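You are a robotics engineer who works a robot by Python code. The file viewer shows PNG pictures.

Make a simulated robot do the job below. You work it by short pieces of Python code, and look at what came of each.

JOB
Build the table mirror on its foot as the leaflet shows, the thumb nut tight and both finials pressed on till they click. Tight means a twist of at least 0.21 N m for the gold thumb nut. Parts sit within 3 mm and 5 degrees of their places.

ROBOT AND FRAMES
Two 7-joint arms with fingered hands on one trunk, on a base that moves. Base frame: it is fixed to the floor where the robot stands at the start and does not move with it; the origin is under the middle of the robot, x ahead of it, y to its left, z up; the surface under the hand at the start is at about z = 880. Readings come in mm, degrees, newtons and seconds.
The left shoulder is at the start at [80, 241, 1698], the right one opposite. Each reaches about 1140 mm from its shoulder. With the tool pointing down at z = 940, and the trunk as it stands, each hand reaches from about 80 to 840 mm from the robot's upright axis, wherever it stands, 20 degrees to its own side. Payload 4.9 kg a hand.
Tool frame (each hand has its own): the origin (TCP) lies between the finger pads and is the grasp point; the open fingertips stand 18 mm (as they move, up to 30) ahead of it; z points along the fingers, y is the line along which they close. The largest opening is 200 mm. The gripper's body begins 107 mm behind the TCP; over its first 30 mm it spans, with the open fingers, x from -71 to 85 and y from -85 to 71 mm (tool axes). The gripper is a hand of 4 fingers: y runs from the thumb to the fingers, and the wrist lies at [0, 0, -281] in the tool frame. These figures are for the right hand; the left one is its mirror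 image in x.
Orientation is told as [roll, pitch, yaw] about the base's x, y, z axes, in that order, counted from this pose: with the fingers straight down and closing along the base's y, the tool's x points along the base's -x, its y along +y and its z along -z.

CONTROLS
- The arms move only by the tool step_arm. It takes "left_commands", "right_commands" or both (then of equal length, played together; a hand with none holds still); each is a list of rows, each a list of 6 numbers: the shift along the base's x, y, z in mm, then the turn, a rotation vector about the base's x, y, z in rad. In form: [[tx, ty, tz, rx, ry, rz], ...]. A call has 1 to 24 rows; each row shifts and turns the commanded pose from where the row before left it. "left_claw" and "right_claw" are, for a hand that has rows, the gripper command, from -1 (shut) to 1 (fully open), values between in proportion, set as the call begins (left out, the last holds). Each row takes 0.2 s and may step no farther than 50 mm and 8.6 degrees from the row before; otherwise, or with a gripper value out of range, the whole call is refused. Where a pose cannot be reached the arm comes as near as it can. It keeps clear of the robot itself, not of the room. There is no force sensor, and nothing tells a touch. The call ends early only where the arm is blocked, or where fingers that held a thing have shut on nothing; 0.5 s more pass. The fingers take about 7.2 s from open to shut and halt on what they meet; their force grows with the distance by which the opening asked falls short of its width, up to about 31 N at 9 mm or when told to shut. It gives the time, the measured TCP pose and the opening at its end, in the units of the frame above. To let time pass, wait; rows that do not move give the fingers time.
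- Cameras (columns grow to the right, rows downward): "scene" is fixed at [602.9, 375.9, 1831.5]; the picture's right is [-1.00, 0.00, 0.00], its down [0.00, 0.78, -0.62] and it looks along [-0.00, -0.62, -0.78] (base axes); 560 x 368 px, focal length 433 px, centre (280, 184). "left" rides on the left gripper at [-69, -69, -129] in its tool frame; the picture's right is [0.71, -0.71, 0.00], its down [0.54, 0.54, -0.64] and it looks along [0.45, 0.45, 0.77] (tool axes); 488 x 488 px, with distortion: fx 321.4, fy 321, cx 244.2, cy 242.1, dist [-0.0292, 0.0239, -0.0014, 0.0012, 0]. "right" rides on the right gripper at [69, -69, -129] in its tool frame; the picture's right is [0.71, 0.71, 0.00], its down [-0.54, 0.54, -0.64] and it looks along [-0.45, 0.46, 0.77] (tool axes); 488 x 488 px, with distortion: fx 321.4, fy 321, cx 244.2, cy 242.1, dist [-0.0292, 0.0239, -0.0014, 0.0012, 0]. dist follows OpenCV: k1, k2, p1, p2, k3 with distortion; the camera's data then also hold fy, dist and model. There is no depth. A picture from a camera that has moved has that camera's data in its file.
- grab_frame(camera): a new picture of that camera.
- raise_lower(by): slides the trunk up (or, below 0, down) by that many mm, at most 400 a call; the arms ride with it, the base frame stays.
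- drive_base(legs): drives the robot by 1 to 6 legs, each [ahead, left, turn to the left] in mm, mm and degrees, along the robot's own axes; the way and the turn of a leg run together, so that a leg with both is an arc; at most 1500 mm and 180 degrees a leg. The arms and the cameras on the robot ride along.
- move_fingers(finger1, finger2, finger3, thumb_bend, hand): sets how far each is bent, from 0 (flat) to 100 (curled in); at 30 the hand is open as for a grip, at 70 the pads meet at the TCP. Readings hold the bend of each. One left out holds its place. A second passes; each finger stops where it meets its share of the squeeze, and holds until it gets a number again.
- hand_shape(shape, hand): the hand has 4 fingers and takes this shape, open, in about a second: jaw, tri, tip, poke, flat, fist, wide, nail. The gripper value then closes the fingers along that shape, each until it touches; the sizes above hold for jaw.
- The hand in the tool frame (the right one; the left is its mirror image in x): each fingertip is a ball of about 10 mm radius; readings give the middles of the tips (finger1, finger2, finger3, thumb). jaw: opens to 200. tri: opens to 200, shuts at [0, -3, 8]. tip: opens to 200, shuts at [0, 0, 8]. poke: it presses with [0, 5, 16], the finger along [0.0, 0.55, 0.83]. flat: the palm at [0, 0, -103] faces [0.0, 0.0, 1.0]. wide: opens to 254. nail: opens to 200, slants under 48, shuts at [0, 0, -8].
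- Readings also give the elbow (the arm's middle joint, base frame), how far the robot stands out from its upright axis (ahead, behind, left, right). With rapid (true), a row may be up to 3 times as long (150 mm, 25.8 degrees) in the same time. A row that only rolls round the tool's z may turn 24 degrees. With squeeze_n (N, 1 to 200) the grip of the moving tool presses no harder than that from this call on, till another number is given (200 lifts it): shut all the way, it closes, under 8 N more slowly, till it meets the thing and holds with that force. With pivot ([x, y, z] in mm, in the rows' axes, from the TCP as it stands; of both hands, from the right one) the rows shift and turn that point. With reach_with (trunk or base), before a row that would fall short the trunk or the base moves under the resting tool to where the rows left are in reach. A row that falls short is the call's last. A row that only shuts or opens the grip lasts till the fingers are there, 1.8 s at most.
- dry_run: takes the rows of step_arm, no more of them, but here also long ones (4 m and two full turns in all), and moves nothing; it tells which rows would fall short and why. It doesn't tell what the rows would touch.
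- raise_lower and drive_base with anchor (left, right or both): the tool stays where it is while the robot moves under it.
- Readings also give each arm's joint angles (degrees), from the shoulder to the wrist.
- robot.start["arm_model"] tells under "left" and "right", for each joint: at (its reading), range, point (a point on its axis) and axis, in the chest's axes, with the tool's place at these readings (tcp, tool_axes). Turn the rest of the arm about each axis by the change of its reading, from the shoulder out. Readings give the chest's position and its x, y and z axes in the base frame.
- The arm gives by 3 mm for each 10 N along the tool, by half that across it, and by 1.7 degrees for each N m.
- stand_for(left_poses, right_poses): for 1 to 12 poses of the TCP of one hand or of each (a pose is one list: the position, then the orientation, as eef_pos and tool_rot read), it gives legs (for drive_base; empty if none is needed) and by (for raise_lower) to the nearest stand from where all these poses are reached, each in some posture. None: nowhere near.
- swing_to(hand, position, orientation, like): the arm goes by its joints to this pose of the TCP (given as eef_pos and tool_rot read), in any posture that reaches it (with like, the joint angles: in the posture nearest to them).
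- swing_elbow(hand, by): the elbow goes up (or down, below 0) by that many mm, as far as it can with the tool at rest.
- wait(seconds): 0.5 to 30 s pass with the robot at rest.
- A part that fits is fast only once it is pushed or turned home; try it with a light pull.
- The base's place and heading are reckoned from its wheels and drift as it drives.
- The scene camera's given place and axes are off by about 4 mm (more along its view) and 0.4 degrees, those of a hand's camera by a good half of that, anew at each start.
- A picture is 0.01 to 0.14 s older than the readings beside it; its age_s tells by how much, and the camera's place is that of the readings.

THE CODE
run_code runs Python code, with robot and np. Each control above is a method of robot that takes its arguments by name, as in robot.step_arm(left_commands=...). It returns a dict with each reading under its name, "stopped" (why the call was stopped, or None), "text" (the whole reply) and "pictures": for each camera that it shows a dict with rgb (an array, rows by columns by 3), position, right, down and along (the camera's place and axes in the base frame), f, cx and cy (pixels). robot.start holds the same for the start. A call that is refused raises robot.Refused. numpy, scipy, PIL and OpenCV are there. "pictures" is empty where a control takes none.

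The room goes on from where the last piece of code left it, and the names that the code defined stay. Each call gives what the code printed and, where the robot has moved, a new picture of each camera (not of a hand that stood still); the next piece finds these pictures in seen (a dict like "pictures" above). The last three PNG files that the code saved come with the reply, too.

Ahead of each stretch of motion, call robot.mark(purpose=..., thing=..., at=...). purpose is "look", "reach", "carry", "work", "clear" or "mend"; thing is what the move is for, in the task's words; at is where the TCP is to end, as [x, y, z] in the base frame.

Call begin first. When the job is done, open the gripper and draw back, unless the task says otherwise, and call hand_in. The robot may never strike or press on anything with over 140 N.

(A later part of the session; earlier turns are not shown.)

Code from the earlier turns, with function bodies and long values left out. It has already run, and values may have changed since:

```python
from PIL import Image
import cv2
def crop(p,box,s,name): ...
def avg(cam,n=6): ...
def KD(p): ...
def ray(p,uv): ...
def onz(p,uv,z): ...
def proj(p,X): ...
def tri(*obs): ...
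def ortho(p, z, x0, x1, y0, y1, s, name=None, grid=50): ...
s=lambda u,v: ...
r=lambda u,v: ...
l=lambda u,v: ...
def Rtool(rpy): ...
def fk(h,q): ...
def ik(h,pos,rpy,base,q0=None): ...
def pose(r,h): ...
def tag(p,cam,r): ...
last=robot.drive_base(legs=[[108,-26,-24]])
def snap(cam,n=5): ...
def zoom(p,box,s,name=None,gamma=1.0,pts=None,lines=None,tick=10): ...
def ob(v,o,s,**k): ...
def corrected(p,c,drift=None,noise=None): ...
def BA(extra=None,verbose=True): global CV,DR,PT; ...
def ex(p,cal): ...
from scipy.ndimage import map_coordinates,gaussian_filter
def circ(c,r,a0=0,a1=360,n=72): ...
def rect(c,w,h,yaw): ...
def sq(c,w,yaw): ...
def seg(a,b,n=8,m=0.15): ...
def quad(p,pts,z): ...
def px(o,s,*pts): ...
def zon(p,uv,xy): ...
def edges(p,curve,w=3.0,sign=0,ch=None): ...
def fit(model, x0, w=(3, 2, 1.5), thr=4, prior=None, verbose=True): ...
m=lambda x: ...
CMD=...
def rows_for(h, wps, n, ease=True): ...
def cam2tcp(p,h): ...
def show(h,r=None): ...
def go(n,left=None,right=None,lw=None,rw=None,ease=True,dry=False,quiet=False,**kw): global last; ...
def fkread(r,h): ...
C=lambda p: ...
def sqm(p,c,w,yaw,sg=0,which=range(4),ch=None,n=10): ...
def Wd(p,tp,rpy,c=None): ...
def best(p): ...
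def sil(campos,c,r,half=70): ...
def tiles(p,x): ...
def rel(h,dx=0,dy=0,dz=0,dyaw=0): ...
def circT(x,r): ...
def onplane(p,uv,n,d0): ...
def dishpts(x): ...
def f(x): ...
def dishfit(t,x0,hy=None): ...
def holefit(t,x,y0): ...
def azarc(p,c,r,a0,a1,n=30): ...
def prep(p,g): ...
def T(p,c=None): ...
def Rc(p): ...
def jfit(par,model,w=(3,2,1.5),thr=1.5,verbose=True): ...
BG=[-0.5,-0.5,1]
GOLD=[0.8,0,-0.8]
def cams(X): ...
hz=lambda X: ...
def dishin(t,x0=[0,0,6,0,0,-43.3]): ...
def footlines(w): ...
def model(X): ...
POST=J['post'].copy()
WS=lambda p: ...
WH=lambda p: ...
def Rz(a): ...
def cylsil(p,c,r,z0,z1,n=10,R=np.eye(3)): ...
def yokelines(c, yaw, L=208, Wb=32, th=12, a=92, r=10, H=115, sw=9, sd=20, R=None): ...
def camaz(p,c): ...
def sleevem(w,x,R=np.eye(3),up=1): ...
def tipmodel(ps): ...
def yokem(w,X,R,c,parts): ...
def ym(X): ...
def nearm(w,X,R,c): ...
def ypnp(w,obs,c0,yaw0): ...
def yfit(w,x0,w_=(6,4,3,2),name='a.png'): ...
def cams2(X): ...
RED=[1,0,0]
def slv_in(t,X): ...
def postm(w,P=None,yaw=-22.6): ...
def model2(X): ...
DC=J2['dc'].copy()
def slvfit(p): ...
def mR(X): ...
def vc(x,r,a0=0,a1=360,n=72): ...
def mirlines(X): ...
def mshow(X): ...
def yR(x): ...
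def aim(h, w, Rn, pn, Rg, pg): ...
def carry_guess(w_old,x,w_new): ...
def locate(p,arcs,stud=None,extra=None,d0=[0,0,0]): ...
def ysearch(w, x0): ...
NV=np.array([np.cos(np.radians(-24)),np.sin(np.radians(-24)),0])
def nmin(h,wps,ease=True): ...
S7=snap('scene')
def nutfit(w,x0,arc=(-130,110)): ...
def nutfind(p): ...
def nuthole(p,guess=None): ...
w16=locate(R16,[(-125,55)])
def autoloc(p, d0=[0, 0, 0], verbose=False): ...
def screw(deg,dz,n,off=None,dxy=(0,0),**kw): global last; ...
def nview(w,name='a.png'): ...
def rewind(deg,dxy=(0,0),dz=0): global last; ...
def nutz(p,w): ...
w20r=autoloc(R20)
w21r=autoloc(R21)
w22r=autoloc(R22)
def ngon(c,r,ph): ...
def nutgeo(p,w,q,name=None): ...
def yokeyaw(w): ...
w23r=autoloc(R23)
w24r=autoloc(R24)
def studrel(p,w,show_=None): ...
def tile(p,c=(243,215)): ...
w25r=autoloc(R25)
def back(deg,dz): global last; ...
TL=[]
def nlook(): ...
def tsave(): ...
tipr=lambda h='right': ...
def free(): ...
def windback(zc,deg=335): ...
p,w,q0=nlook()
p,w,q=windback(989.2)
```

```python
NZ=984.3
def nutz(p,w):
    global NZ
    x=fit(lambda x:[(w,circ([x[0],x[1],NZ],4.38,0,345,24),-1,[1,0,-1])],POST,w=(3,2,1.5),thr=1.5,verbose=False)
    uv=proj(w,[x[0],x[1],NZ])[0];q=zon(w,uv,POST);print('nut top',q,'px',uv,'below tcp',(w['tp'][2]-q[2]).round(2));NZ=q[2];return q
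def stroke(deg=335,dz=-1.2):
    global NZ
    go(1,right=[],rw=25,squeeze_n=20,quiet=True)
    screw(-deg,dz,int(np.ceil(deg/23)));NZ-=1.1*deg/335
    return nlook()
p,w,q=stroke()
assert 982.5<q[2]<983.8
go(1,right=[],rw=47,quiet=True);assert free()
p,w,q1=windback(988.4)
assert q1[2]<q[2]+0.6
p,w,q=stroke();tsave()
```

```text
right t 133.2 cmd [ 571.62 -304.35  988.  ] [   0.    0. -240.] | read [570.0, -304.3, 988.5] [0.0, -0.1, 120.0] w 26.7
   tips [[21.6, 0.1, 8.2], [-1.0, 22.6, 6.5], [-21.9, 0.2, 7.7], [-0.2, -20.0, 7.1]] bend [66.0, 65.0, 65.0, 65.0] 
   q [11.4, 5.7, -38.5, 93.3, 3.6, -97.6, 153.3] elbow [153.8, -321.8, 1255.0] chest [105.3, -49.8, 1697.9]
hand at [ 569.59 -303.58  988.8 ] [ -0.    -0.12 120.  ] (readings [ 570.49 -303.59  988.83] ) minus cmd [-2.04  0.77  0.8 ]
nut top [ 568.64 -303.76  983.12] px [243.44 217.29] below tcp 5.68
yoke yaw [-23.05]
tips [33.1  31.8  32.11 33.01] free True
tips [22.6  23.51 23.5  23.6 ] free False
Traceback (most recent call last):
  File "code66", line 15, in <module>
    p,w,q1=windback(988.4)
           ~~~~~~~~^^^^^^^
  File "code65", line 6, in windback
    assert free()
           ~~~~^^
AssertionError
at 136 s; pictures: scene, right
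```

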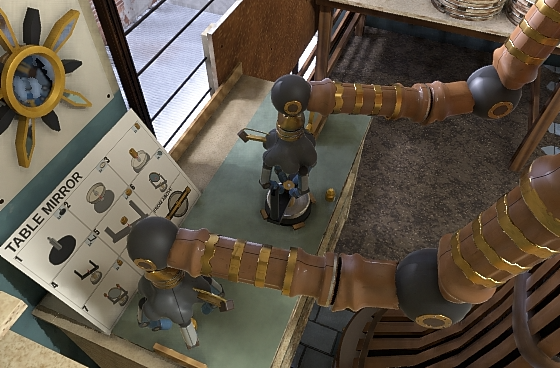

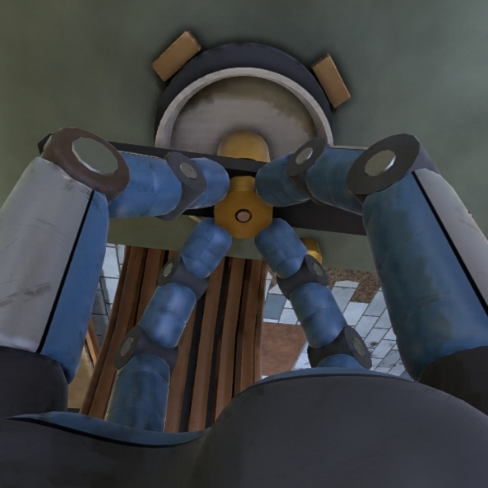

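```python
show('right')
robot.mark(purpose='mend',thing='thumb nut',at=[568.7,-303.7,1003])
go(1,right=[],rw=49);assert free()
robot.mark(purpose='work',thing='thumb nut',at=[568.7,-303.7,988])
def windback(zc,deg=335):
    global last
    x,y=CMD['right'][0][:2];yaw=CMD['right'][1][2]
    go(2,right=[[x,y,zc+13,yaw+5]],quiet=True)
    n=int(np.ceil((deg-15)/23));a=float(np.radians((deg-15)/n));b=float(np.radians(5))
    rows=[[0,0,0,0,0,b]]*2+[[0,0,0,0,0,a]]*n
    last=robot.step_arm(right_commands=rows,right_claw=37/100-1);CMD['right'][1]=CMD['right'][1]+[0,0,deg-5];show('right')
    assert free() and not last['stopped']
    go(2,right=[[x,y,zc,yaw+deg]],quiet=True);free()
    return nlook()
p,w,q1=windback(988.4)
assert q1[2]<q[2]+0.6
p,w,q=stroke();tsave()
```

```text
right t 136.1 cmd [ 571.62 -304.35  989.4 ] [   0.    0. -240.] | read [568.8, -303.3, 989.9] [0.0, -0.2, 120.5] w 37.5
   tips [[22.6, -0.1, 5.6], [0.5, 23.5, 5.8], [-23.5, -0.2, 5.8], [-0.1, -23.6, 4.5]] bend [66.0, 66.0, 66.0, 63.0] 
   q [11.5, 5.6, -38.6, 93.5, 3.5, -97.7, 153.0] elbow [150.4, -326.5, 1257.5] chest [105.7, -50.2, 1698.2]
right t 137.1 cmd [ 571.62 -304.35  989.4 ] [   0.    0. -240.] | read [571.1, -303.1, 990.7] [0.0, -0.1, 120.5] w 48.7
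   tips [[33.5, 0.1, 8.0], [-0.3, 33.8, 8.0], [-34.2, -0.2, 8.0], [-0.7, -33.9, 8.4]] bend [60.0, 61.0, 60.0, 60.0] 
   q [11.5, 5.7, -38.6, 93.5, 3.6, -97.7, 153.0] elbow [151.4, -324.9, 1256.6] chest [105.8, -50.0, 1698.2]
tips [33.5  33.8  34.2  33.91] free True
right t 141.6 cmd [ 571.62 -304.35 1001.4 ] [ 0.  0. 95.] | read [570.1, -303.4, 1001.8] [-0.1, 0.1, 95.4] w 36.8
   tips [[29.4, -0.3, 7.8], [-0.9, 28.3, 8.6], [-27.9, 0.6, 8.7], [0.0, -27.2, 8.5]] bend [62.0, 63.0, 63.0, 63.0] 
   q [42.7, 33.9, -98.9, 95.3, 33.1, -89.4, -152.0] elbow [211.2, -512.6, 1321.4] chest [106.7, -52.0, 1696.5]
tips [29.4  28.31 27.91 27.2 ] free True
tips [29.4  28.31 27.91 27.2 ] free True
hand at [ 569.83 -303.78  988.85] [-0.05 -0.01 95.16] (readings [ 570.95 -303.7   989.37] ) minus cmd [-1.8   0.57  0.45]
nut top [ 568.52 -303.84  983.19] px [244.36 217.49] below tcp 5.66
yoke yaw [-22.34]
right t 147.0 cmd [ 571.62 -304.35  987.2 ] [   0.    0. -240.] | read [570.3, -303.4, 988.3] [-0.2, -0.2, 120.0] w 24.6
   tips [[22.3, 3.9, 7.8], [1.2, 21.1, 7.8], [-23.0, -0.4, 7.2], [0.5, -23.4, 8.1]] bend [65.0, 65.0, 65.0, 65.0] 
   q [11.4, 5.7, -38.5, 93.3, 3.7, -97.6, 153.4] elbow [152.6, -324.6, 1255.8] chest [104.5, -49.4, 1698.0]
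hand at [ 568.22 -304.1   988.86] [ -0.15  -0.29 119.91] (readings [ 570.6  -303.04  988.82] ) minus cmd [-3.4   0.25  1.66]
nut top [ 568.64 -303.73  982.46] px [241.71 214.52] below tcp 6.4
yoke yaw [-22.73]
at 147 s; pictures: scene, right, a.png
```

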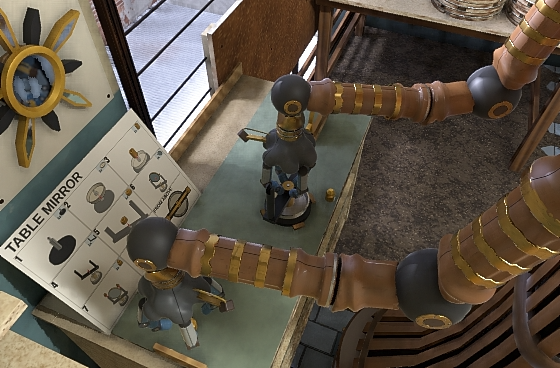

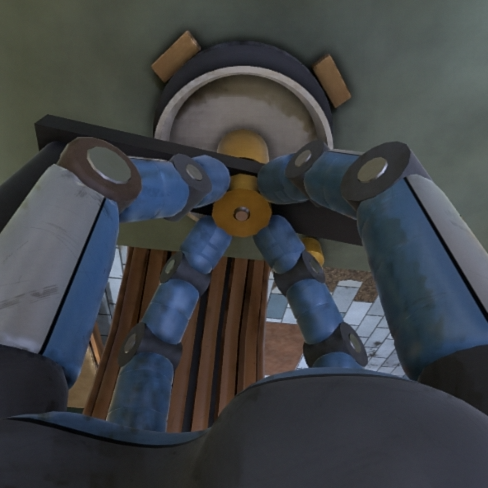

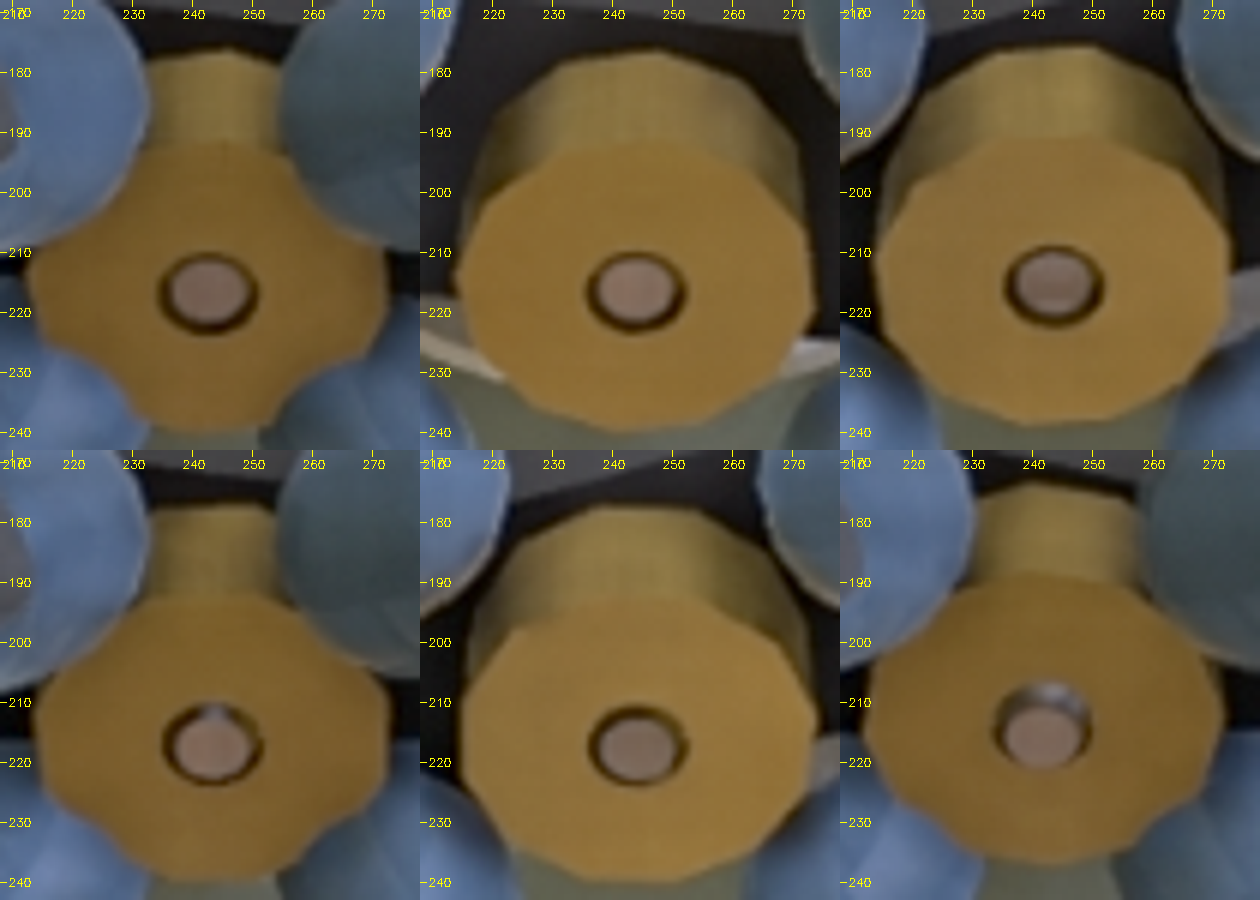

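```python
def stroke(deg=335,dz=-1.2,rw=18,sq_=20):
    global NZ
    go(1,right=[],rw=rw,squeeze_n=sq_)
    screw(-deg,dz,int(np.ceil(deg/23)));NZ-=1.1*deg/335
    return nlook()
go(1,right=[],rw=49,quiet=True);assert free()
p,w,q1=windback(989.2)
assert q1[2]<q[2]+0.6
p,w,q=stroke(dz=-1.5);tsave()
```

```text
tips [33.6 31.2 32.4 33.5] free False
Traceback (most recent call last):
  File "code68", line 7, in <module>
    go(1,right=[],rw=49,quiet=True);assert free()
                                           ~~~~^^
AssertionError
at 149 s; pictures: scene, right
```

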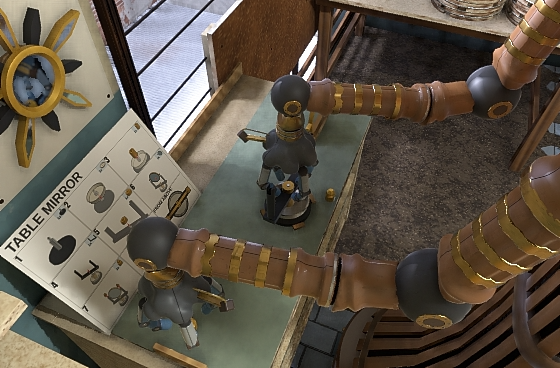

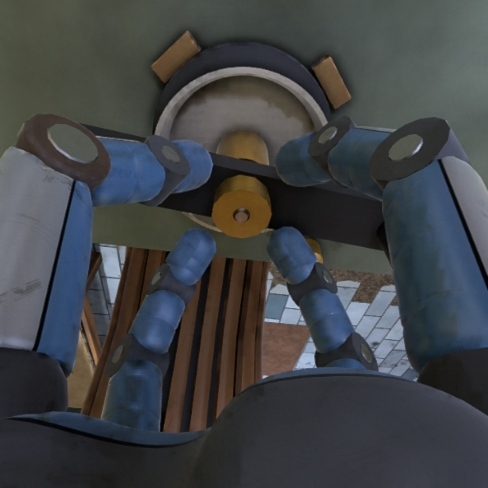

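```python
show('right')
YY=-22.6
def yokeyaw(w):
    global YY
    s_=(w['position'][:2]-POST)@NV[:2]>0
    def m(x):
        Q=rect([*POST,966],32.3,208,x[0]);B=rect([*POST,954],32.3,208,x[0])
        return [(w,seg(B[3],B[4],40,.03) if s_ else seg(B[1],B[2],40,.03),-1),(w,seg(Q[1],Q[2],40,.03) if s_ else seg(Q[3],Q[4],40,.03),-1)]
    ys=np.arange(-70,0,.5);sc=[sum(np.minimum(edges(k[0],k[1],1.5,-1)[2],15).clip(0).sum() for k in m([y])) for y in ys]
    YY=fit(m,[ys[np.argmax(sc)]],w=(3,2),thr=4,verbose=False)[0];print('yoke yaw',YY.round(2));return YY
yokeyaw(w)
p,w,q=nlook()
def nview(w,name='a.png'): zoom(w,(20,20,440,300),3,name,0.7,lines=[proj(w,k) for k in (circ(DC,56.18),rect([*POST,966],32.3,208,YY))])
nview(w)
S8=snap('scene');Image.fromarray(np.hstack([zoom(S7,(250,120,340,240),7,None,.7),zoom(S8,(250,120,340,240),7,None,.7)])).save('b.png')
```

```text
right t 148.7 cmd [ 571.62 -304.35  987.2 ] [   0.    0. -240.] | read [569.8, -302.7, 988.3] [-0.1, -0.2, 120.2] w 49.1
   tips [[33.6, -0.3, 6.8], [-0.1, 31.2, 7.0], [-32.4, 0.1, 7.1], [-0.5, -33.5, 7.0]] bend [61.0, 62.0, 61.0, 60.0] 
   q [11.6, 5.7, -38.6, 93.2, 3.8, -97.5, 153.1] elbow [152.6, -324.6, 1255.8] chest [105.0, -50.1, 1697.3]
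yoke yaw -28.87
hand at [ 568.49 -304.3   988.18] [ -0.1   -0.22 120.18] (readings [ 570.56 -302.62  988.43] ) minus cmd [-3.14  0.05  0.98]
nut top [ 568.64 -303.76  982.25] px [241.5  215.56] below tcp 5.93
yoke yaw -28.49
at 149 s; pictures: a.png, b.png
```

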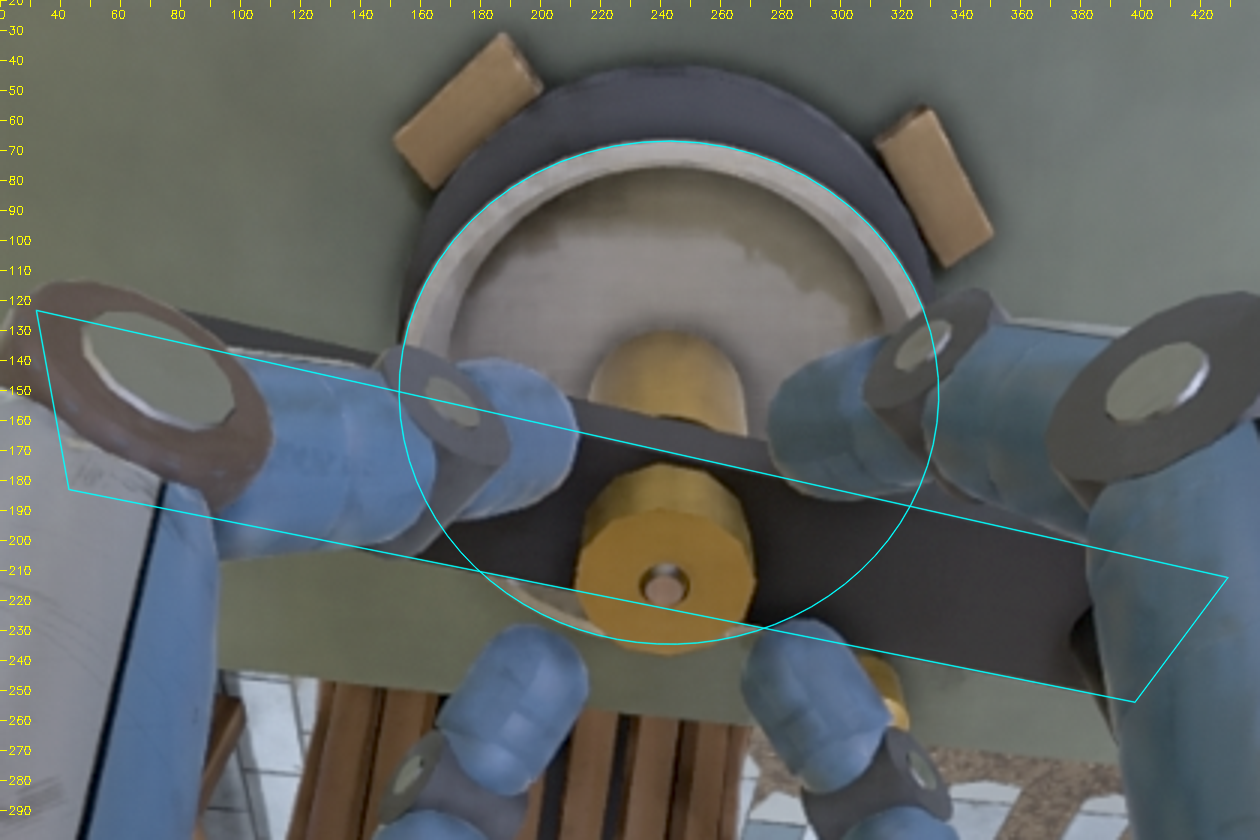

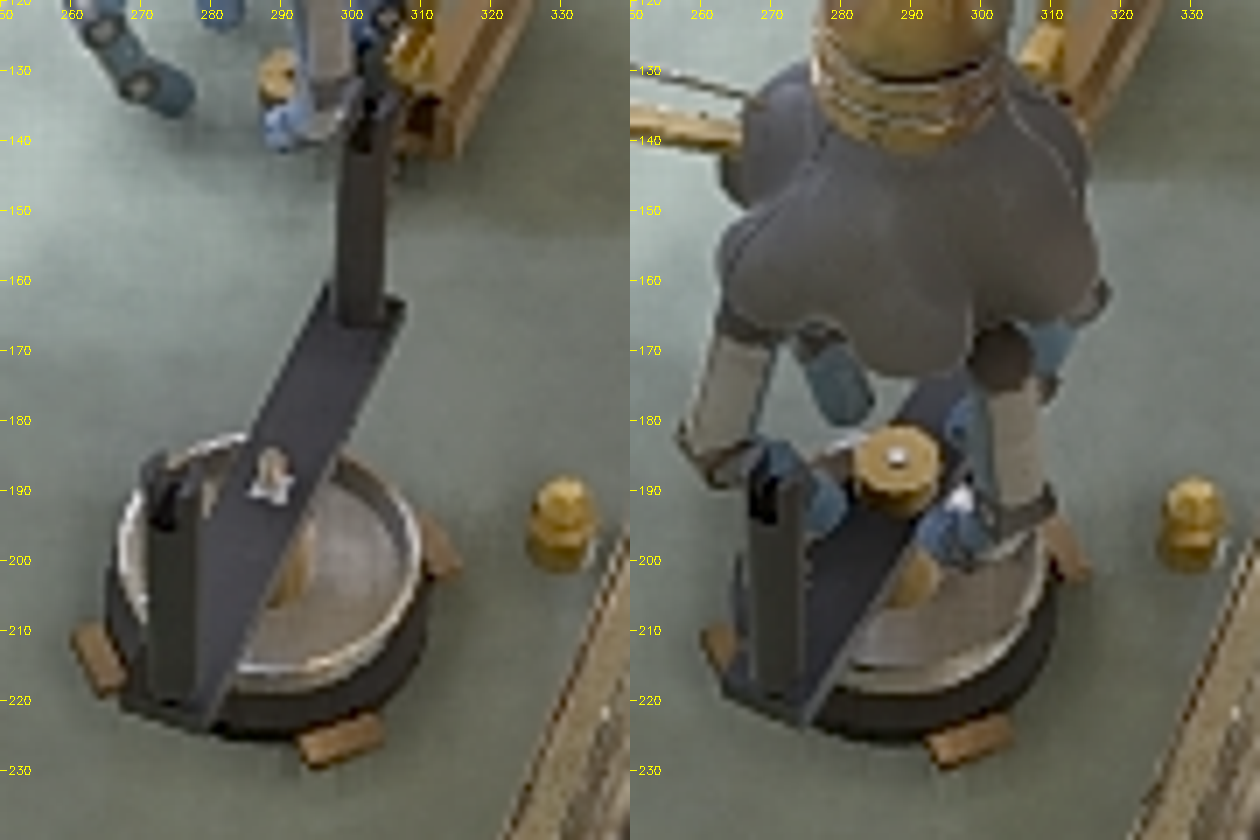

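```python
pN=snap('right',16);wN=autoloc(pN)
def polar(w,rs,zf,a0=-110,a1=70,da=0.25,c=None):
    c=POST if c is None else c
    A=np.radians(np.arange(a0,a1,da));Rr,Aa=np.meshgrid(rs,A,indexing='ij')
    X=np.stack([c[0]+Rr*np.cos(Aa),c[1]+Rr*np.sin(Aa),zf(Rr)],-1)
    uv=(proj(w,X.reshape(-1,3)).reshape(Rr.shape+(2,))-.5).astype(np.float32)
    return cv2.remap(w['rgb'].astype(np.float32).mean(-1),uv[...,0],uv[...,1],cv2.INTER_CUBIC)
def hp(a,s=(6,14)): return gaussian_filter(a,1.5)-gaussian_filter(a,s)
out=[]
zfoot=lambda r:901.3+(62-r)*0.25
for rs,zf,c in((np.arange(44,63,.2),zfoot,POST),(np.arange(30,57,.2),lambda r:927.15+0*r,DC)):
    for ws in([w21r,w23r],[w22r,w24r,w25r],[wN]):
        a=np.mean([polar(w_,rs,zf,c=c) for w_ in ws],0);h=gaussian_filter(a,1.2)-gaussian_filter(a,(1.2,20));out.append(np.clip(128+h*(40 if c is POST else 14),0,255))
im=np.vstack(out).astype(np.uint8);Image.fromarray(im).resize((im.shape[1]*2,int(im.shape[0]*1.6)),Image.BICUBIC).save('a.png')
```

```text
hand at [ 568.49 -304.3   988.18] [ -0.1   -0.22 120.18] (readings [ 570.56 -302.62  988.43] ) minus cmd [-3.14  0.05  0.98]
at 149 s; pictures: a.png
```

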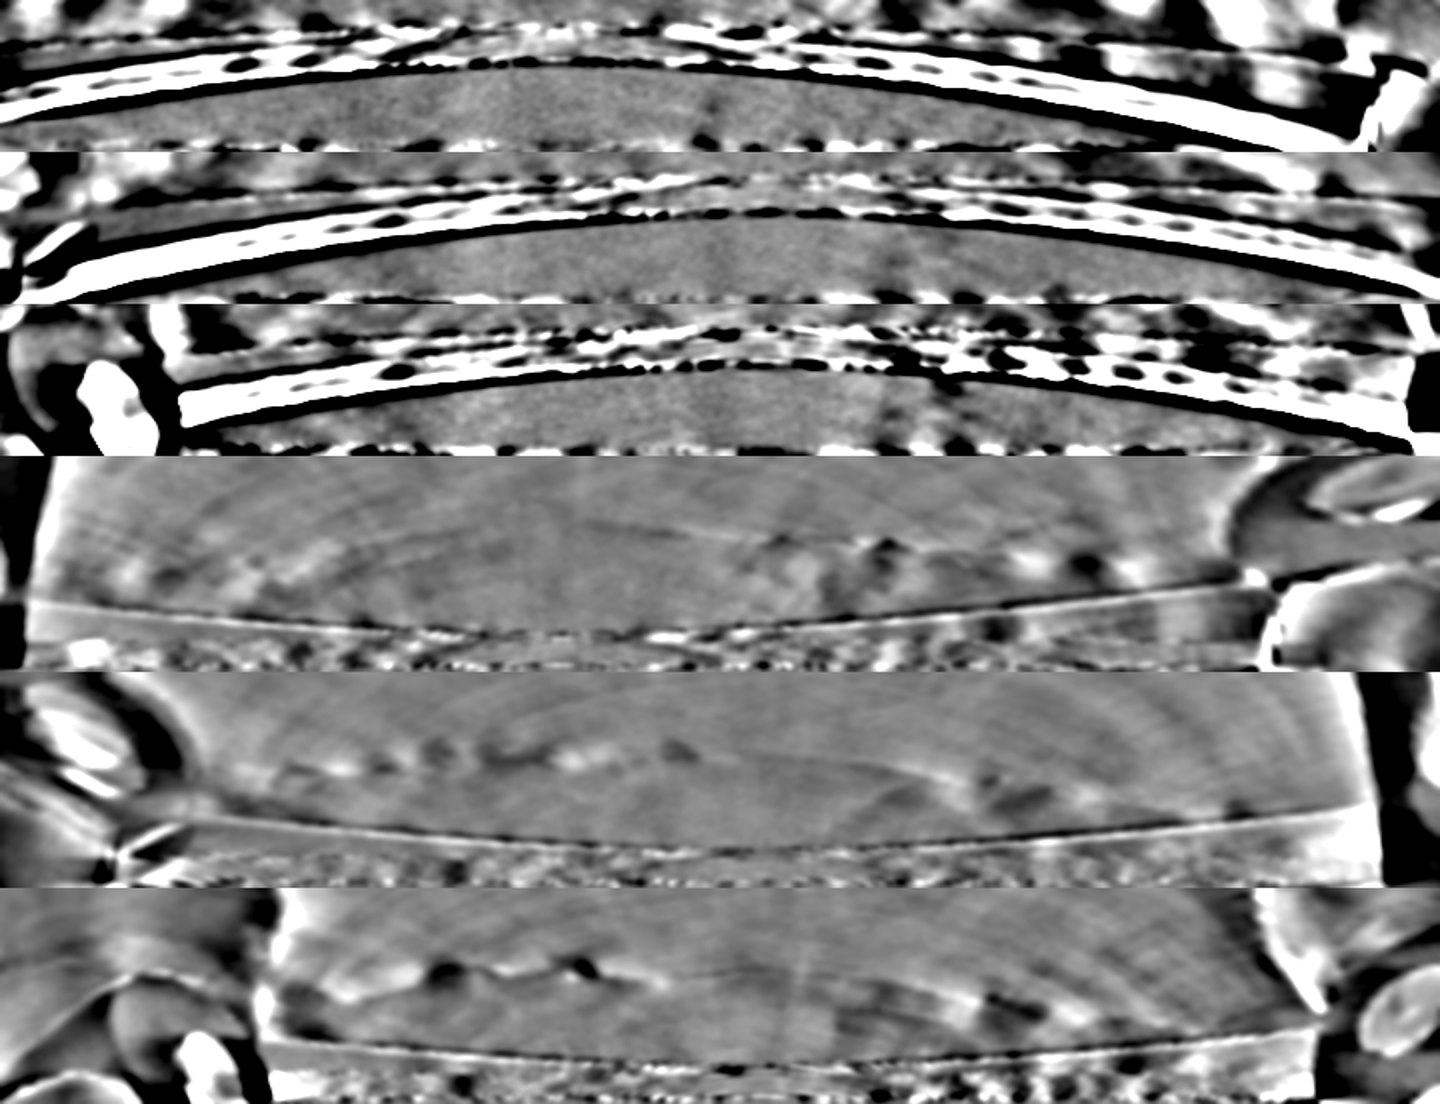

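```python
def facets(w,c,r,sg,half=60,ch=None,Ns=(24,28,32,36,40,48,56,64,72,96)):
    a=camaz(w,c)+180;A=np.linspace(a-half,a+half,241);cv=circ(c,r,a-half,a+half,241)
    Q,n,g=edges(w,cv,1.6,sg,ch);res=((Q-proj(w,cv))*n).sum(1);ok=g>1
    P=np.polyfit(A[ok]-a,res[ok],6);e=np.clip(res-np.polyval(P,A-a),-.5,.5)[ok];A=A[ok]
    return {N:2*np.mean(e*np.exp(1j*N*np.radians(A))) for N in Ns}
for nm,c,r_,sg,ch,half in(('dish',DC,56.18,1,None,60),('foot',[*POST,901.3],62,1,BG,45),('sleeve',[*POST,913.2],17,1,GOLD,70)):
    print(nm)
    for k,w_ in(('16',w16),('21',w21r),('23',w23r),('22',w22r),('24',w24r),('25',w25r),('now',wN),('now2',w)):
        F=facets(w_,c,r_,sg,half,ch);print(' ',k,' '.join('%d:%.2f@%.1f'%(N,abs(v),np.degrees(np.angle(v))/N) for N,v in F.items()))
```

```text
dish
  16 24:0.01@2.1 28:0.02@-5.7 32:0.02@1.4 36:0.02@-0.2 40:0.03@-3.3 48:0.01@-1.5 56:0.01@-0.7 64:0.03@2.6 72:0.02@0.6 96:0.00@-1.5
  21 24:0.03@-1.7 28:0.04@4.4 32:0.03@-1.1 36:0.03@-4.9 40:0.01@-2.8 48:0.04@1.2 56:0.04@2.3 64:0.07@2.7 72:0.01@1.9 96:0.01@1.7
  23 24:0.00@6.8 28:0.02@6.2 32:0.03@-0.3 36:0.03@-4.4 40:0.00@-3.3 48:0.02@-1.7 56:0.01@3.1 64:0.02@2.6 72:0.02@0.3 96:0.02@-0.2
  22 24:0.01@-3.6 28:0.01@0.3 32:0.01@2.6 36:0.03@-0.4 40:0.04@-2.3 48:0.03@1.2 56:0.04@0.7 64:0.05@2.7 72:0.01@-2.4 96:0.01@0.0
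  24 24:0.01@-4.2 28:0.02@4.1 32:0.03@2.7 36:0.04@-0.2 40:0.03@-1.3 48:0.03@1.3 56:0.02@2.0 64:0.04@2.4 72:0.02@-0.4 96:0.01@-0.7
  25 24:0.01@0.9 28:0.01@-3.5 32:0.01@-3.1 36:0.02@-3.3 40:0.03@3.0 48:0.01@-3.3 56:0.04@-1.1 64:0.04@2.5 72:0.02@-2.0 96:0.01@-0.4
  now 24:0.01@-5.7 28:0.02@4.4 32:0.02@1.8 36:0.04@0.1 40:0.02@-0.7 48:0.03@0.7 56:0.02@1.9 64:0.05@1.3 72:0.03@-0.7 96:0.02@-1.4
  now2 24:0.01@-6.1 28:0.02@4.5 32:0.02@1.8 36:0.04@-0.0 40:0.02@-0.6 48:0.03@0.7 56:0.02@1.9 64:0.05@1.3 72:0.03@-0.6 96:0.02@-1.4
foot
  16 24:0.00@-4.3 28:0.00@-2.6 32:0.00@-0.8 36:0.00@4.2 40:0.01@-3.4 48:0.04@-0.8 56:0.07@1.2 64:0.06@-2.7 72:0.05@-0.4 96:0.02@-1.3
  21 24:0.22@3.6 28:0.13@5.8 32:0.00@-5.5 36:0.12@-4.5 40:0.17@-1.6 48:0.06@1.9 56:0.11@0.6 64:0.06@1.9 72:0.11@2.2 96:0.10@-1.3
  23 24:0.01@4.4 28:0.01@5.3 32:0.01@-5.6 36:0.02@-4.0 40:0.02@-2.7 48:0.02@-0.6 56:0.03@1.1 64:0.02@1.8 72:0.01@2.1 96:0.03@-1.2
  22 24:0.00@3.6 28:0.00@-4.8 32:0.01@0.1 36:0.01@4.0 40:0.01@-2.0 48:0.01@-3.4 56:0.01@2.0 64:0.00@-2.6 72:0.02@1.5 96:0.07@-1.7
  24 24:0.00@6.7 28:0.00@-2.6 32:0.00@1.6 36:0.00@5.0 40:0.00@-1.3 48:0.00@-3.2 56:0.00@1.8 64:0.00@0.0 72:0.01@-1.3 96:0.03@-0.3
  25 24:0.00@5.7 28:0.00@-2.7 32:0.00@2.1 36:0.01@-4.2 40:0.01@-0.2 48:0.02@-1.8 56:0.04@-3.0 64:0.06@1.7 72:0.07@0.4 96:0.06@1.4
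  now 24:0.00@3.8 28:0.00@-4.9 32:0.00@0.2 36:0.00@4.2 40:0.01@-2.0 48:0.01@-3.4 56:0.01@2.0 64:0.02@0.5 72:0.03@-0.8 96:0.04@0.4
  now2 24:0.00@0.3 28:0.00@5.1 32:0.00@-2.6 36:0.00@1.5 40:0.00@-4.3 48:0.00@2.1 56:0.00@0.2 64:0.00@-1.2 72:0.00@-2.3 96:0.02@-0.8
sleeve
  16 24:0.08@-4.2 28:0.07@-5.0 32:0.01@-2.1 36:0.05@-3.5 40:0.05@4.0 48:0.05@2.2 56:0.02@0.6 64:0.01@2.7 72:0.01@-0.2 96:0.00@0.4
  21 24:0.03@6.3 28:0.01@-2.8 32:0.04@-3.5 36:0.02@3.2 40:0.01@-4.2 48:0.02@-1.5 56:0.01@0.8 64:0.01@-2.3 72:0.01@1.0 96:0.00@0.5
  23 24:0.07@5.1 28:0.08@-1.5 32:0.03@-0.6 36:0.06@4.3 40:0.06@4.2 48:0.03@0.0 56:0.03@-1.7 64:0.02@-1.9 72:0.03@1.8 96:0.02@0.5
  22 24:0.04@4.5 28:0.05@3.7 32:0.01@0.3 36:0.07@-0.7 40:0.03@3.8 48:0.04@1.4 56:0.04@0.3 64:0.03@1.8 72:0.03@1.5 96:0.02@1.8
  24 24:0.04@3.6 28:0.03@5.6 32:0.02@-2.3 36:0.06@-0.9 40:0.03@-0.4 48:0.03@0.3 56:0.04@0.0 64:0.03@0.8 72:0.01@-2.2 96:0.01@1.0
  25 24:0.05@4.0 28:0.06@-6.1 32:0.05@-2.9 36:0.04@-0.6 40:0.04@2.2 48:0.03@-0.0 56:0.02@0.3 64:0.01@-0.0 72:0.02@1.5 96:0.01@-0.5
  now 24:0.02@5.0 28:0.03@5.3 32:0.06@4.8 36:0.02@-2.5 40:0.03@0.6 48:0.02@0.1 56:0.01@0.5 64:0.01@-1.5 72:0.02@-2.0 96:0.01@-1.5
  now2 24:0.04@6.0 28:0.10@0.1 32:0.03@-5.1 36:0.10@3.9 40:0.00@-4.3 48:0.01@2.1 56:0.01@-2.8 64:0.02@0.3 72:0.01@1.2 96:0.00@0.2
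at 149 s; pictures: none, as the robot has not moved
```

```python
robot.mark(purpose='mend',thing='yoke',at=[568.7,-303.7,987.5])
screw(5,-0.8,3)
p,w,q=nlook();nview(w)
def dishph(w):
    v=facets(w,DC,56.18,1,60,None,(64,))[64];print('dish phase %.1f (%.2f)'%(np.degrees(np.angle(v))/64,abs(v)))
dishph(w)
```

```text
right t 149.7 cmd [ 571.62 -304.35  986.4 ] [   0.    0. -235.] | read [570.8, -303.5, 988.7] [-0.2, -0.1, 125.2] w 49.0
   tips [[34.6, -0.7, 9.2], [-0.6, 34.7, 7.7], [-33.8, 0.0, 7.9], [-0.6, -34.8, 7.9]] bend [60.0, 60.0, 60.0, 60.0] 
   q [11.8, 5.7, -38.8, 93.3, 3.8, -97.4, 148.2] elbow [152.6, -324.6, 1255.8] chest [104.9, -49.7, 1697.3]
hand at [ 569.07 -304.29  988.62] [ -0.19  -0.16 125.19] (readings [ 571.25 -303.46  989.17] ) minus cmd [-2.55  0.06  2.22]
nut top [ 568.64 -303.77  982.52] px [241.77 216.24] below tcp 6.09
yoke yaw -23.93
dish phase 1.4 (0.05)
at 150 s; pictures: scene, right, a.png
```

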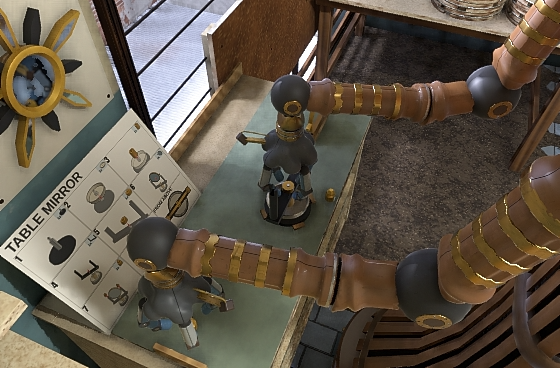

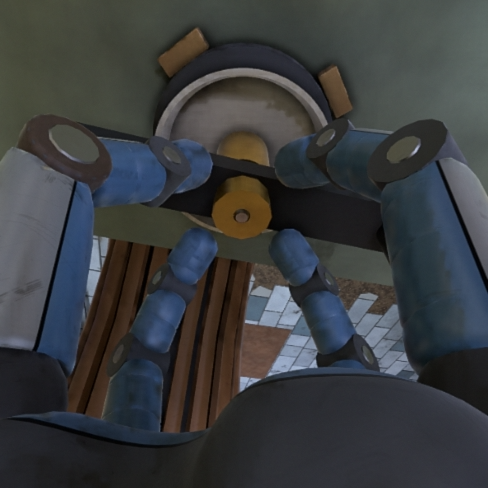

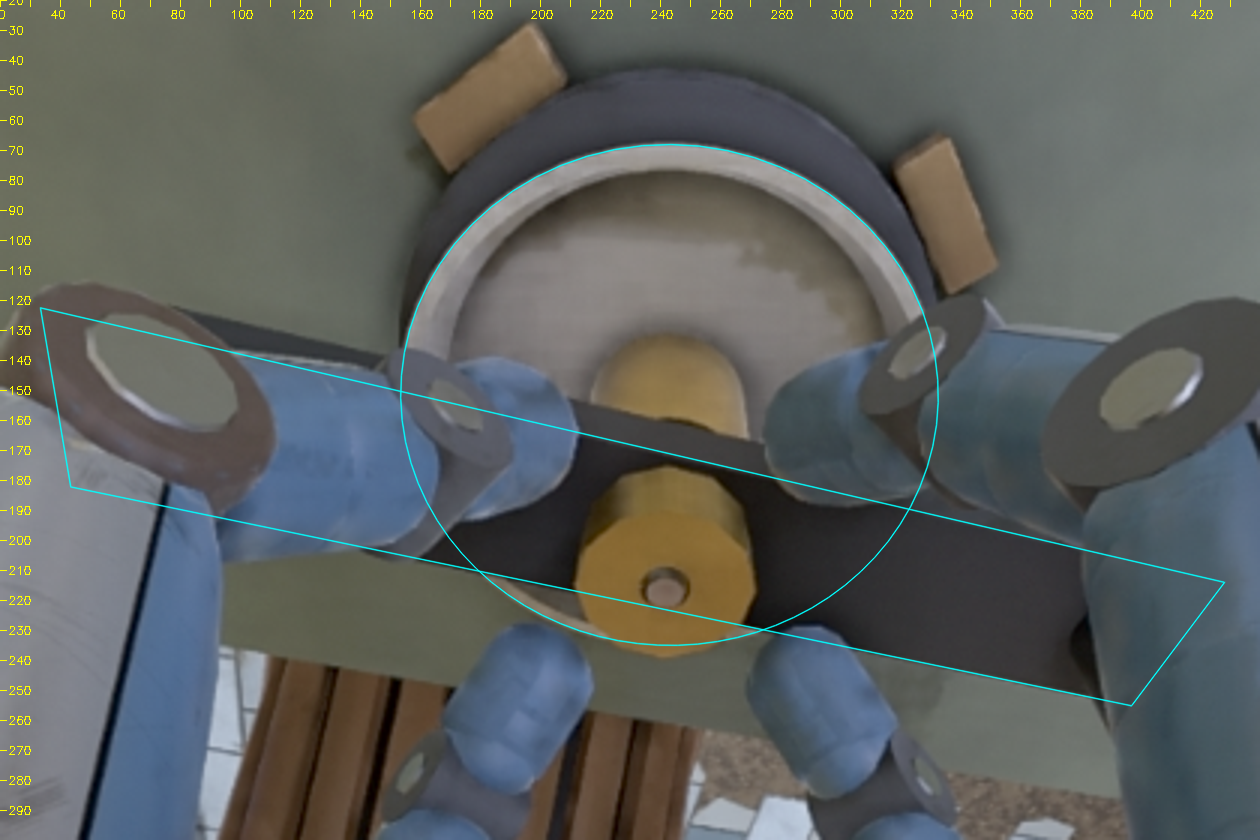

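```python
def windback(zc,yaw1=95):
    global last
    x,y=CMD['right'][0][:2];yaw=CMD['right'][1][2];deg=yaw1-yaw
    go(2,right=[[x,y,zc+11,yaw]],quiet=True)
    n=int(np.ceil((deg-10)/23));a=float(np.radians((deg-10)/n));b=float(np.radians(5))
    rows=[[0,0,0,0,0,b]]*2+[[0,0,0,0,0,a]]*n
    last=robot.step_arm(right_commands=rows,right_claw=37/100-1);CMD['right'][1]=CMD['right'][1]+[0,0,deg]
    assert free() and not last['stopped']
    go(2,right=[[x,y,zc,yaw1]],quiet=True)
    return nlook()
robot.mark(purpose='work',thing='thumb nut',at=[568.7,-303.7,989])
p,w,q1=windback(989.8)
assert q1[2]<q[2]+0.6 and abs(YY+23.5)<2
p,w,q=stroke(dz=-1.2);dishph(w);tsave()
```

```text
tips [28.  27.3 27.9 27.5] free True
hand at [ 568.16 -303.66  988.91] [-0.12 -0.11 95.22] (readings [ 570.23 -302.73  989.55] ) minus cmd [-3.47  0.69 -0.89]
nut top [ 568.55 -303.8   982.17] px [242.35 214.02] below tcp 6.74
yoke yaw -23.81
right t 156.3 cmd [ 571.62 -304.35  989.8 ] [ 0.  0. 95.] | read [570.3, -303.0, 988.4] [-0.1, -0.1, 95.2] w 24.9
   tips [[20.7, -0.4, 7.1], [0.4, 20.5, 7.3], [-20.5, -0.5, 7.4], [0.1, -20.3, 8.1]] bend [66.0, 66.0, 66.0, 65.0] 
   q [42.7, 33.2, -99.1, 93.5, 32.7, -87.6, -152.4] elbow [204.8, -506.8, 1318.3] chest [106.3, -51.6, 1698.1]
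right t 159.8 cmd [ 571.62 -304.35  988.6 ] [   0.    0. -240.] | read [567.7, -298.9, 989.5] [-0.1, -0.7, 120.1] w 25.0
   tips [[25.0, 3.5, 9.0], [-3.1, 19.9, 7.1], [-12.9, -4.9, 3.3], [0.4, -21.0, 6.7]] bend [64.0, 67.0, 71.0, 65.0] 
   q [10.9, 5.7, -38.2, 93.4, 4.1, -98.0, 153.6] elbow [152.5, -325.5, 1256.0] chest [103.6, -46.7, 1697.4]
hand at [ 566.94 -299.45  989.62] [ -0.01  -0.67 120.09] (readings [ 568.96 -298.26  989.84] ) minus cmd [-4.68  4.9   1.02]
nut top [ 568.6  -303.91  982.24] px [250.51 209.37] below tcp 7.38
yoke yaw -26.99
dish phase -0.5 (0.07)
at 160 s; pictures: scene, right, a.png
```

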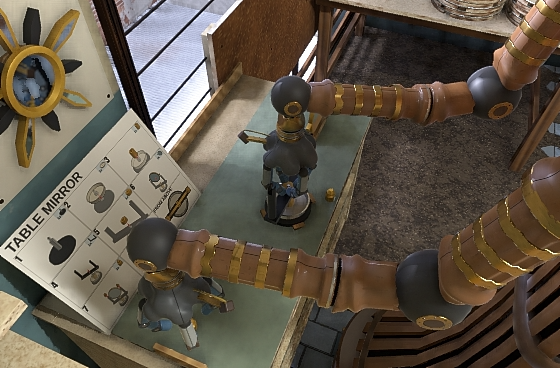

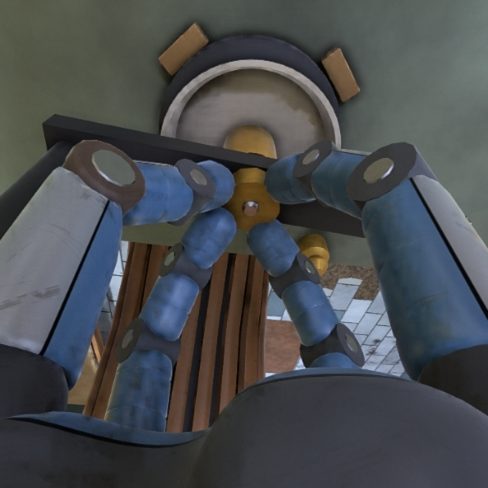

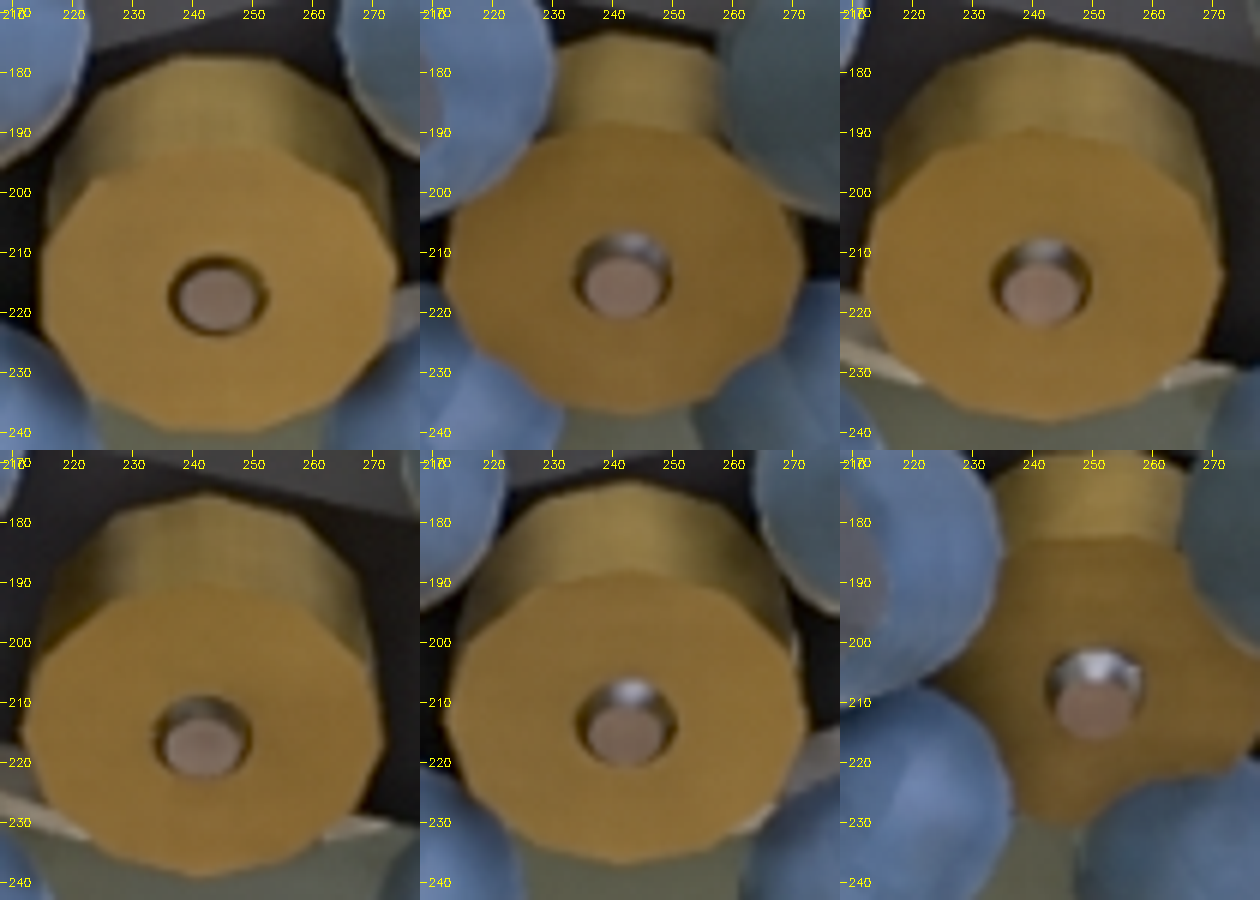

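```python
go(5,right=[rel('right',0,0,2.5)],rw=50);free()
p=snap('right',8);w=autoloc(p);yokeyaw(w);dishph(w)
def nutfull(w,z0):
    # outline of the 12-sided nut, and the stud's end
    def m(x,ph=None):
        c=[x[0],x[1],x[2]];Q=ngon(c,x[4],x[3]);B=ngon([x[0],x[1],x[2]-x[5]],x[4],x[3]);a=camaz(w,c);M=[]
        for i in range(12):
            d=(x[3]+30*i+15-a+180)%360-180
            if abs(d)<80: M.append((w,seg(Q[i],Q[i+1],6),1,[1,0,-1]))
            if abs(d)>115: M.append((w,seg(B[i],B[i+1],6),1,[1,0,-1]))
        return M+[(w,circ([x[0],x[1],x[6]],3.07,a-100,a+100,14),1,[0,0,3])]
    best_=None
    for ph in range(0,30,5):
        x=fit(m,[*POST,z0,ph,15,14,983.1],w=(3,2,1.5),thr=1.5,prior=[1,1,1,10,.02,.02,1],verbose=False)
        e=np.concatenate([((proj(w,k[1])-E[0])*E[1]).sum(1)[E[2]>1.5] for k in m(x) for E in[edges(k[0],k[1],1.5,*k[2:])]]);sc=np.mean(np.minimum(abs(e),.5))
        if best_ is None or sc<best_[0]: best_=(sc,x)
    x=best_[1];print('nut',x,'err',round(best_[0],2),'stud out',(x[6]-x[2]).round(2),'phase',(x[3]%30).round(1))
    u,v=proj(w,x[:3])[0].astype(int)
    return x,zoom(w,(u-40,v-48,u+40,v+32),7,None,0.6,lines=[proj(w,k[1]) for k in m(x)])
ims=[nutfull(w_,z)[1] for w_,z in((w20r,985.3),(w25r,984.3),(wN,982.1),(w,981))]
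Image.fromarray(np.vstack([np.hstack(ims[:2]),np.hstack(ims[2:])])).save('a.png')
```

```text
right t 162.0 cmd [ 571.62 -304.35  991.1 ] [   0.    0. -240.] | read [570.0, -304.1, 990.5] [-0.1, -0.1, 120.2] w 50.6
   tips [[35.1, -0.1, 8.9], [0.1, 35.4, 7.5], [-35.1, -0.3, 8.5], [-0.1, -34.5, 7.8]] bend [60.0, 60.0, 60.0, 60.0] 
   q [11.1, 5.6, -38.1, 93.8, 3.6, -98.0, 153.1] elbow [151.3, -323.5, 1254.0] chest [105.7, -50.2, 1697.5]
tips [35.1 35.4 35.1 34.5] free True
hand at [ 568.67 -304.55  991.14] [ -0.07  -0.12 120.24] (readings [ 570.51 -303.7   991.17] ) minus cmd [-2.95 -0.2   0.04]
yoke yaw -27.1
dish phase -0.5 (0.09)
Traceback (most recent call last):
  File "code74", line 21, in <module>
    ims=[nutfull(w_,z)[1] for w_,z in((w20r,985.3),(w25r,984.3),(wN,982.1),(w,981))]
         ~~~~~~~^^^^^^
  File "code74", line 15, in nutfull
    x=fit(m,[*POST,z0,ph,15,14,983.1],w=(3,2,1.5),thr=1.5,prior=[1,1,1,10,.02,.02,1],verbose=False)
  File "code10", line 40, in fit
    s_=least_squares(f,x,loss='cauchy',f_scale=0.4);x=s_.x
  File "code10", line 37, in f
    r=[(((proj(m[0],m[1])-e[0])*e[1]).sum(1))[e[2]>thr] for m,e in zip(model(y),E)]
          ~~~~~~~~~~~~~~~^~~~~
ValueError: operands could not be broadcast together with shapes (6,2) (14,2)
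at 162 s; pictures: scene, right
```

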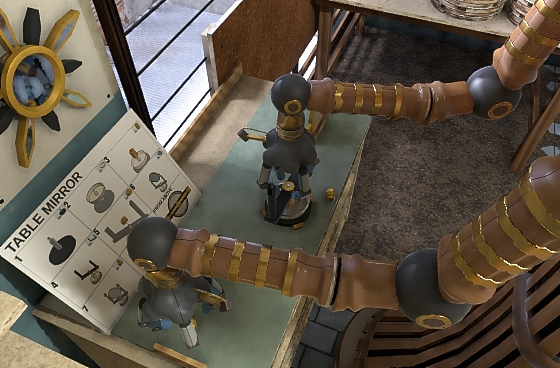

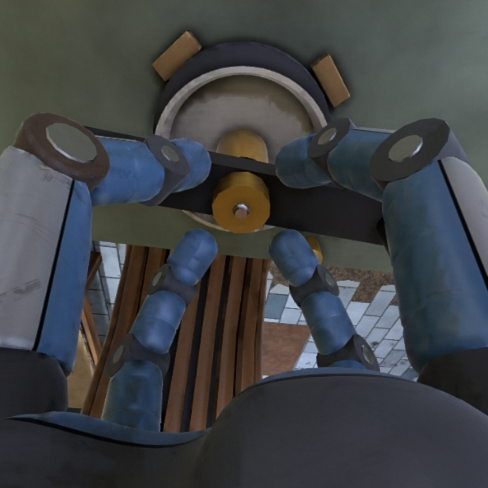

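```python
def nutfull(w,z0):
    a=camaz(w,[*POST,z0]);best_=None
    for ph in range(0,30,5):
        def m(x,ph=ph):
            c=[x[0],x[1],x[2]];Q=ngon(c,x[4],x[3]);B=ngon([x[0],x[1],x[2]-x[5]],x[4],x[3]);M=[]
            for i in range(12):
                d=(ph+30*i+15-a+180)%360-180
                if abs(d)<85: M.append((w,seg(Q[i],Q[i+1],6),1,[1,0,-1]))
                if abs(d)>115: M.append((w,seg(B[i],B[i+1],6),1,RED))
            return M+[(w,circ([x[0],x[1],x[6]],3.07,a-100,a+100,14),1,[0,0,3])]
        x=fit(m,[*POST,z0,ph,15,14,983.1],w=(3,2,1.5),thr=1.5,prior=[1,1,1,10,.02,.02,1],verbose=False)
        e=np.concatenate([((proj(w,k[1])-E[0])*E[1]).sum(1)[E[2]>1.5] for k in m(x) for E in[edges(k[0],k[1],1.5,*k[2:])]]);sc=np.mean(np.minimum(abs(e),.5))
        if best_ is None or sc<best_[0]: best_=(sc,x,m)
    _,x,m=best_;print('nut',x,'err',round(best_[0],2),'stud out',(x[6]-x[2]).round(2),'phase',(x[3]%30).round(1))
    u,v=proj(w,x[:3])[0].astype(int)
    return x,zoom(w,(u-40,v-48,u+40,v+32),7,None,0.6,lines=[proj(w,k[1]) for k in m(x)])
ims=[nutfull(w_,z)[1] for w_,z in((w20r,985.3),(w25r,984.3),(wN,982.1),(w,981))]
Image.fromarray(np.vstack([np.hstack(ims[:2]),np.hstack(ims[2:])])).save('a.png')
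S9=snap('scene',8);zoom(S9,(265,165,315,215),20,'b.png',0.6);
```

```text
nut [ 568.71 -303.79  985.7     1.96   15.     14.    983.5 ] err 0.15 stud out -2.2 phase 2.0
nut [ 568.85 -303.76  984.92   26.     15.     14.    983.8 ] err 0.2 stud out -1.11 phase 26.0
nut [ 568.7  -303.79  982.12   18.32   15.     14.    983.19] err 0.14 stud out 1.07 phase 18.3
nut [ 568.7  -303.76  980.75    2.37   15.     14.    983.22] err 0.16 stud out 2.46 phase 2.4
at 162 s; pictures: a.png, b.png
```

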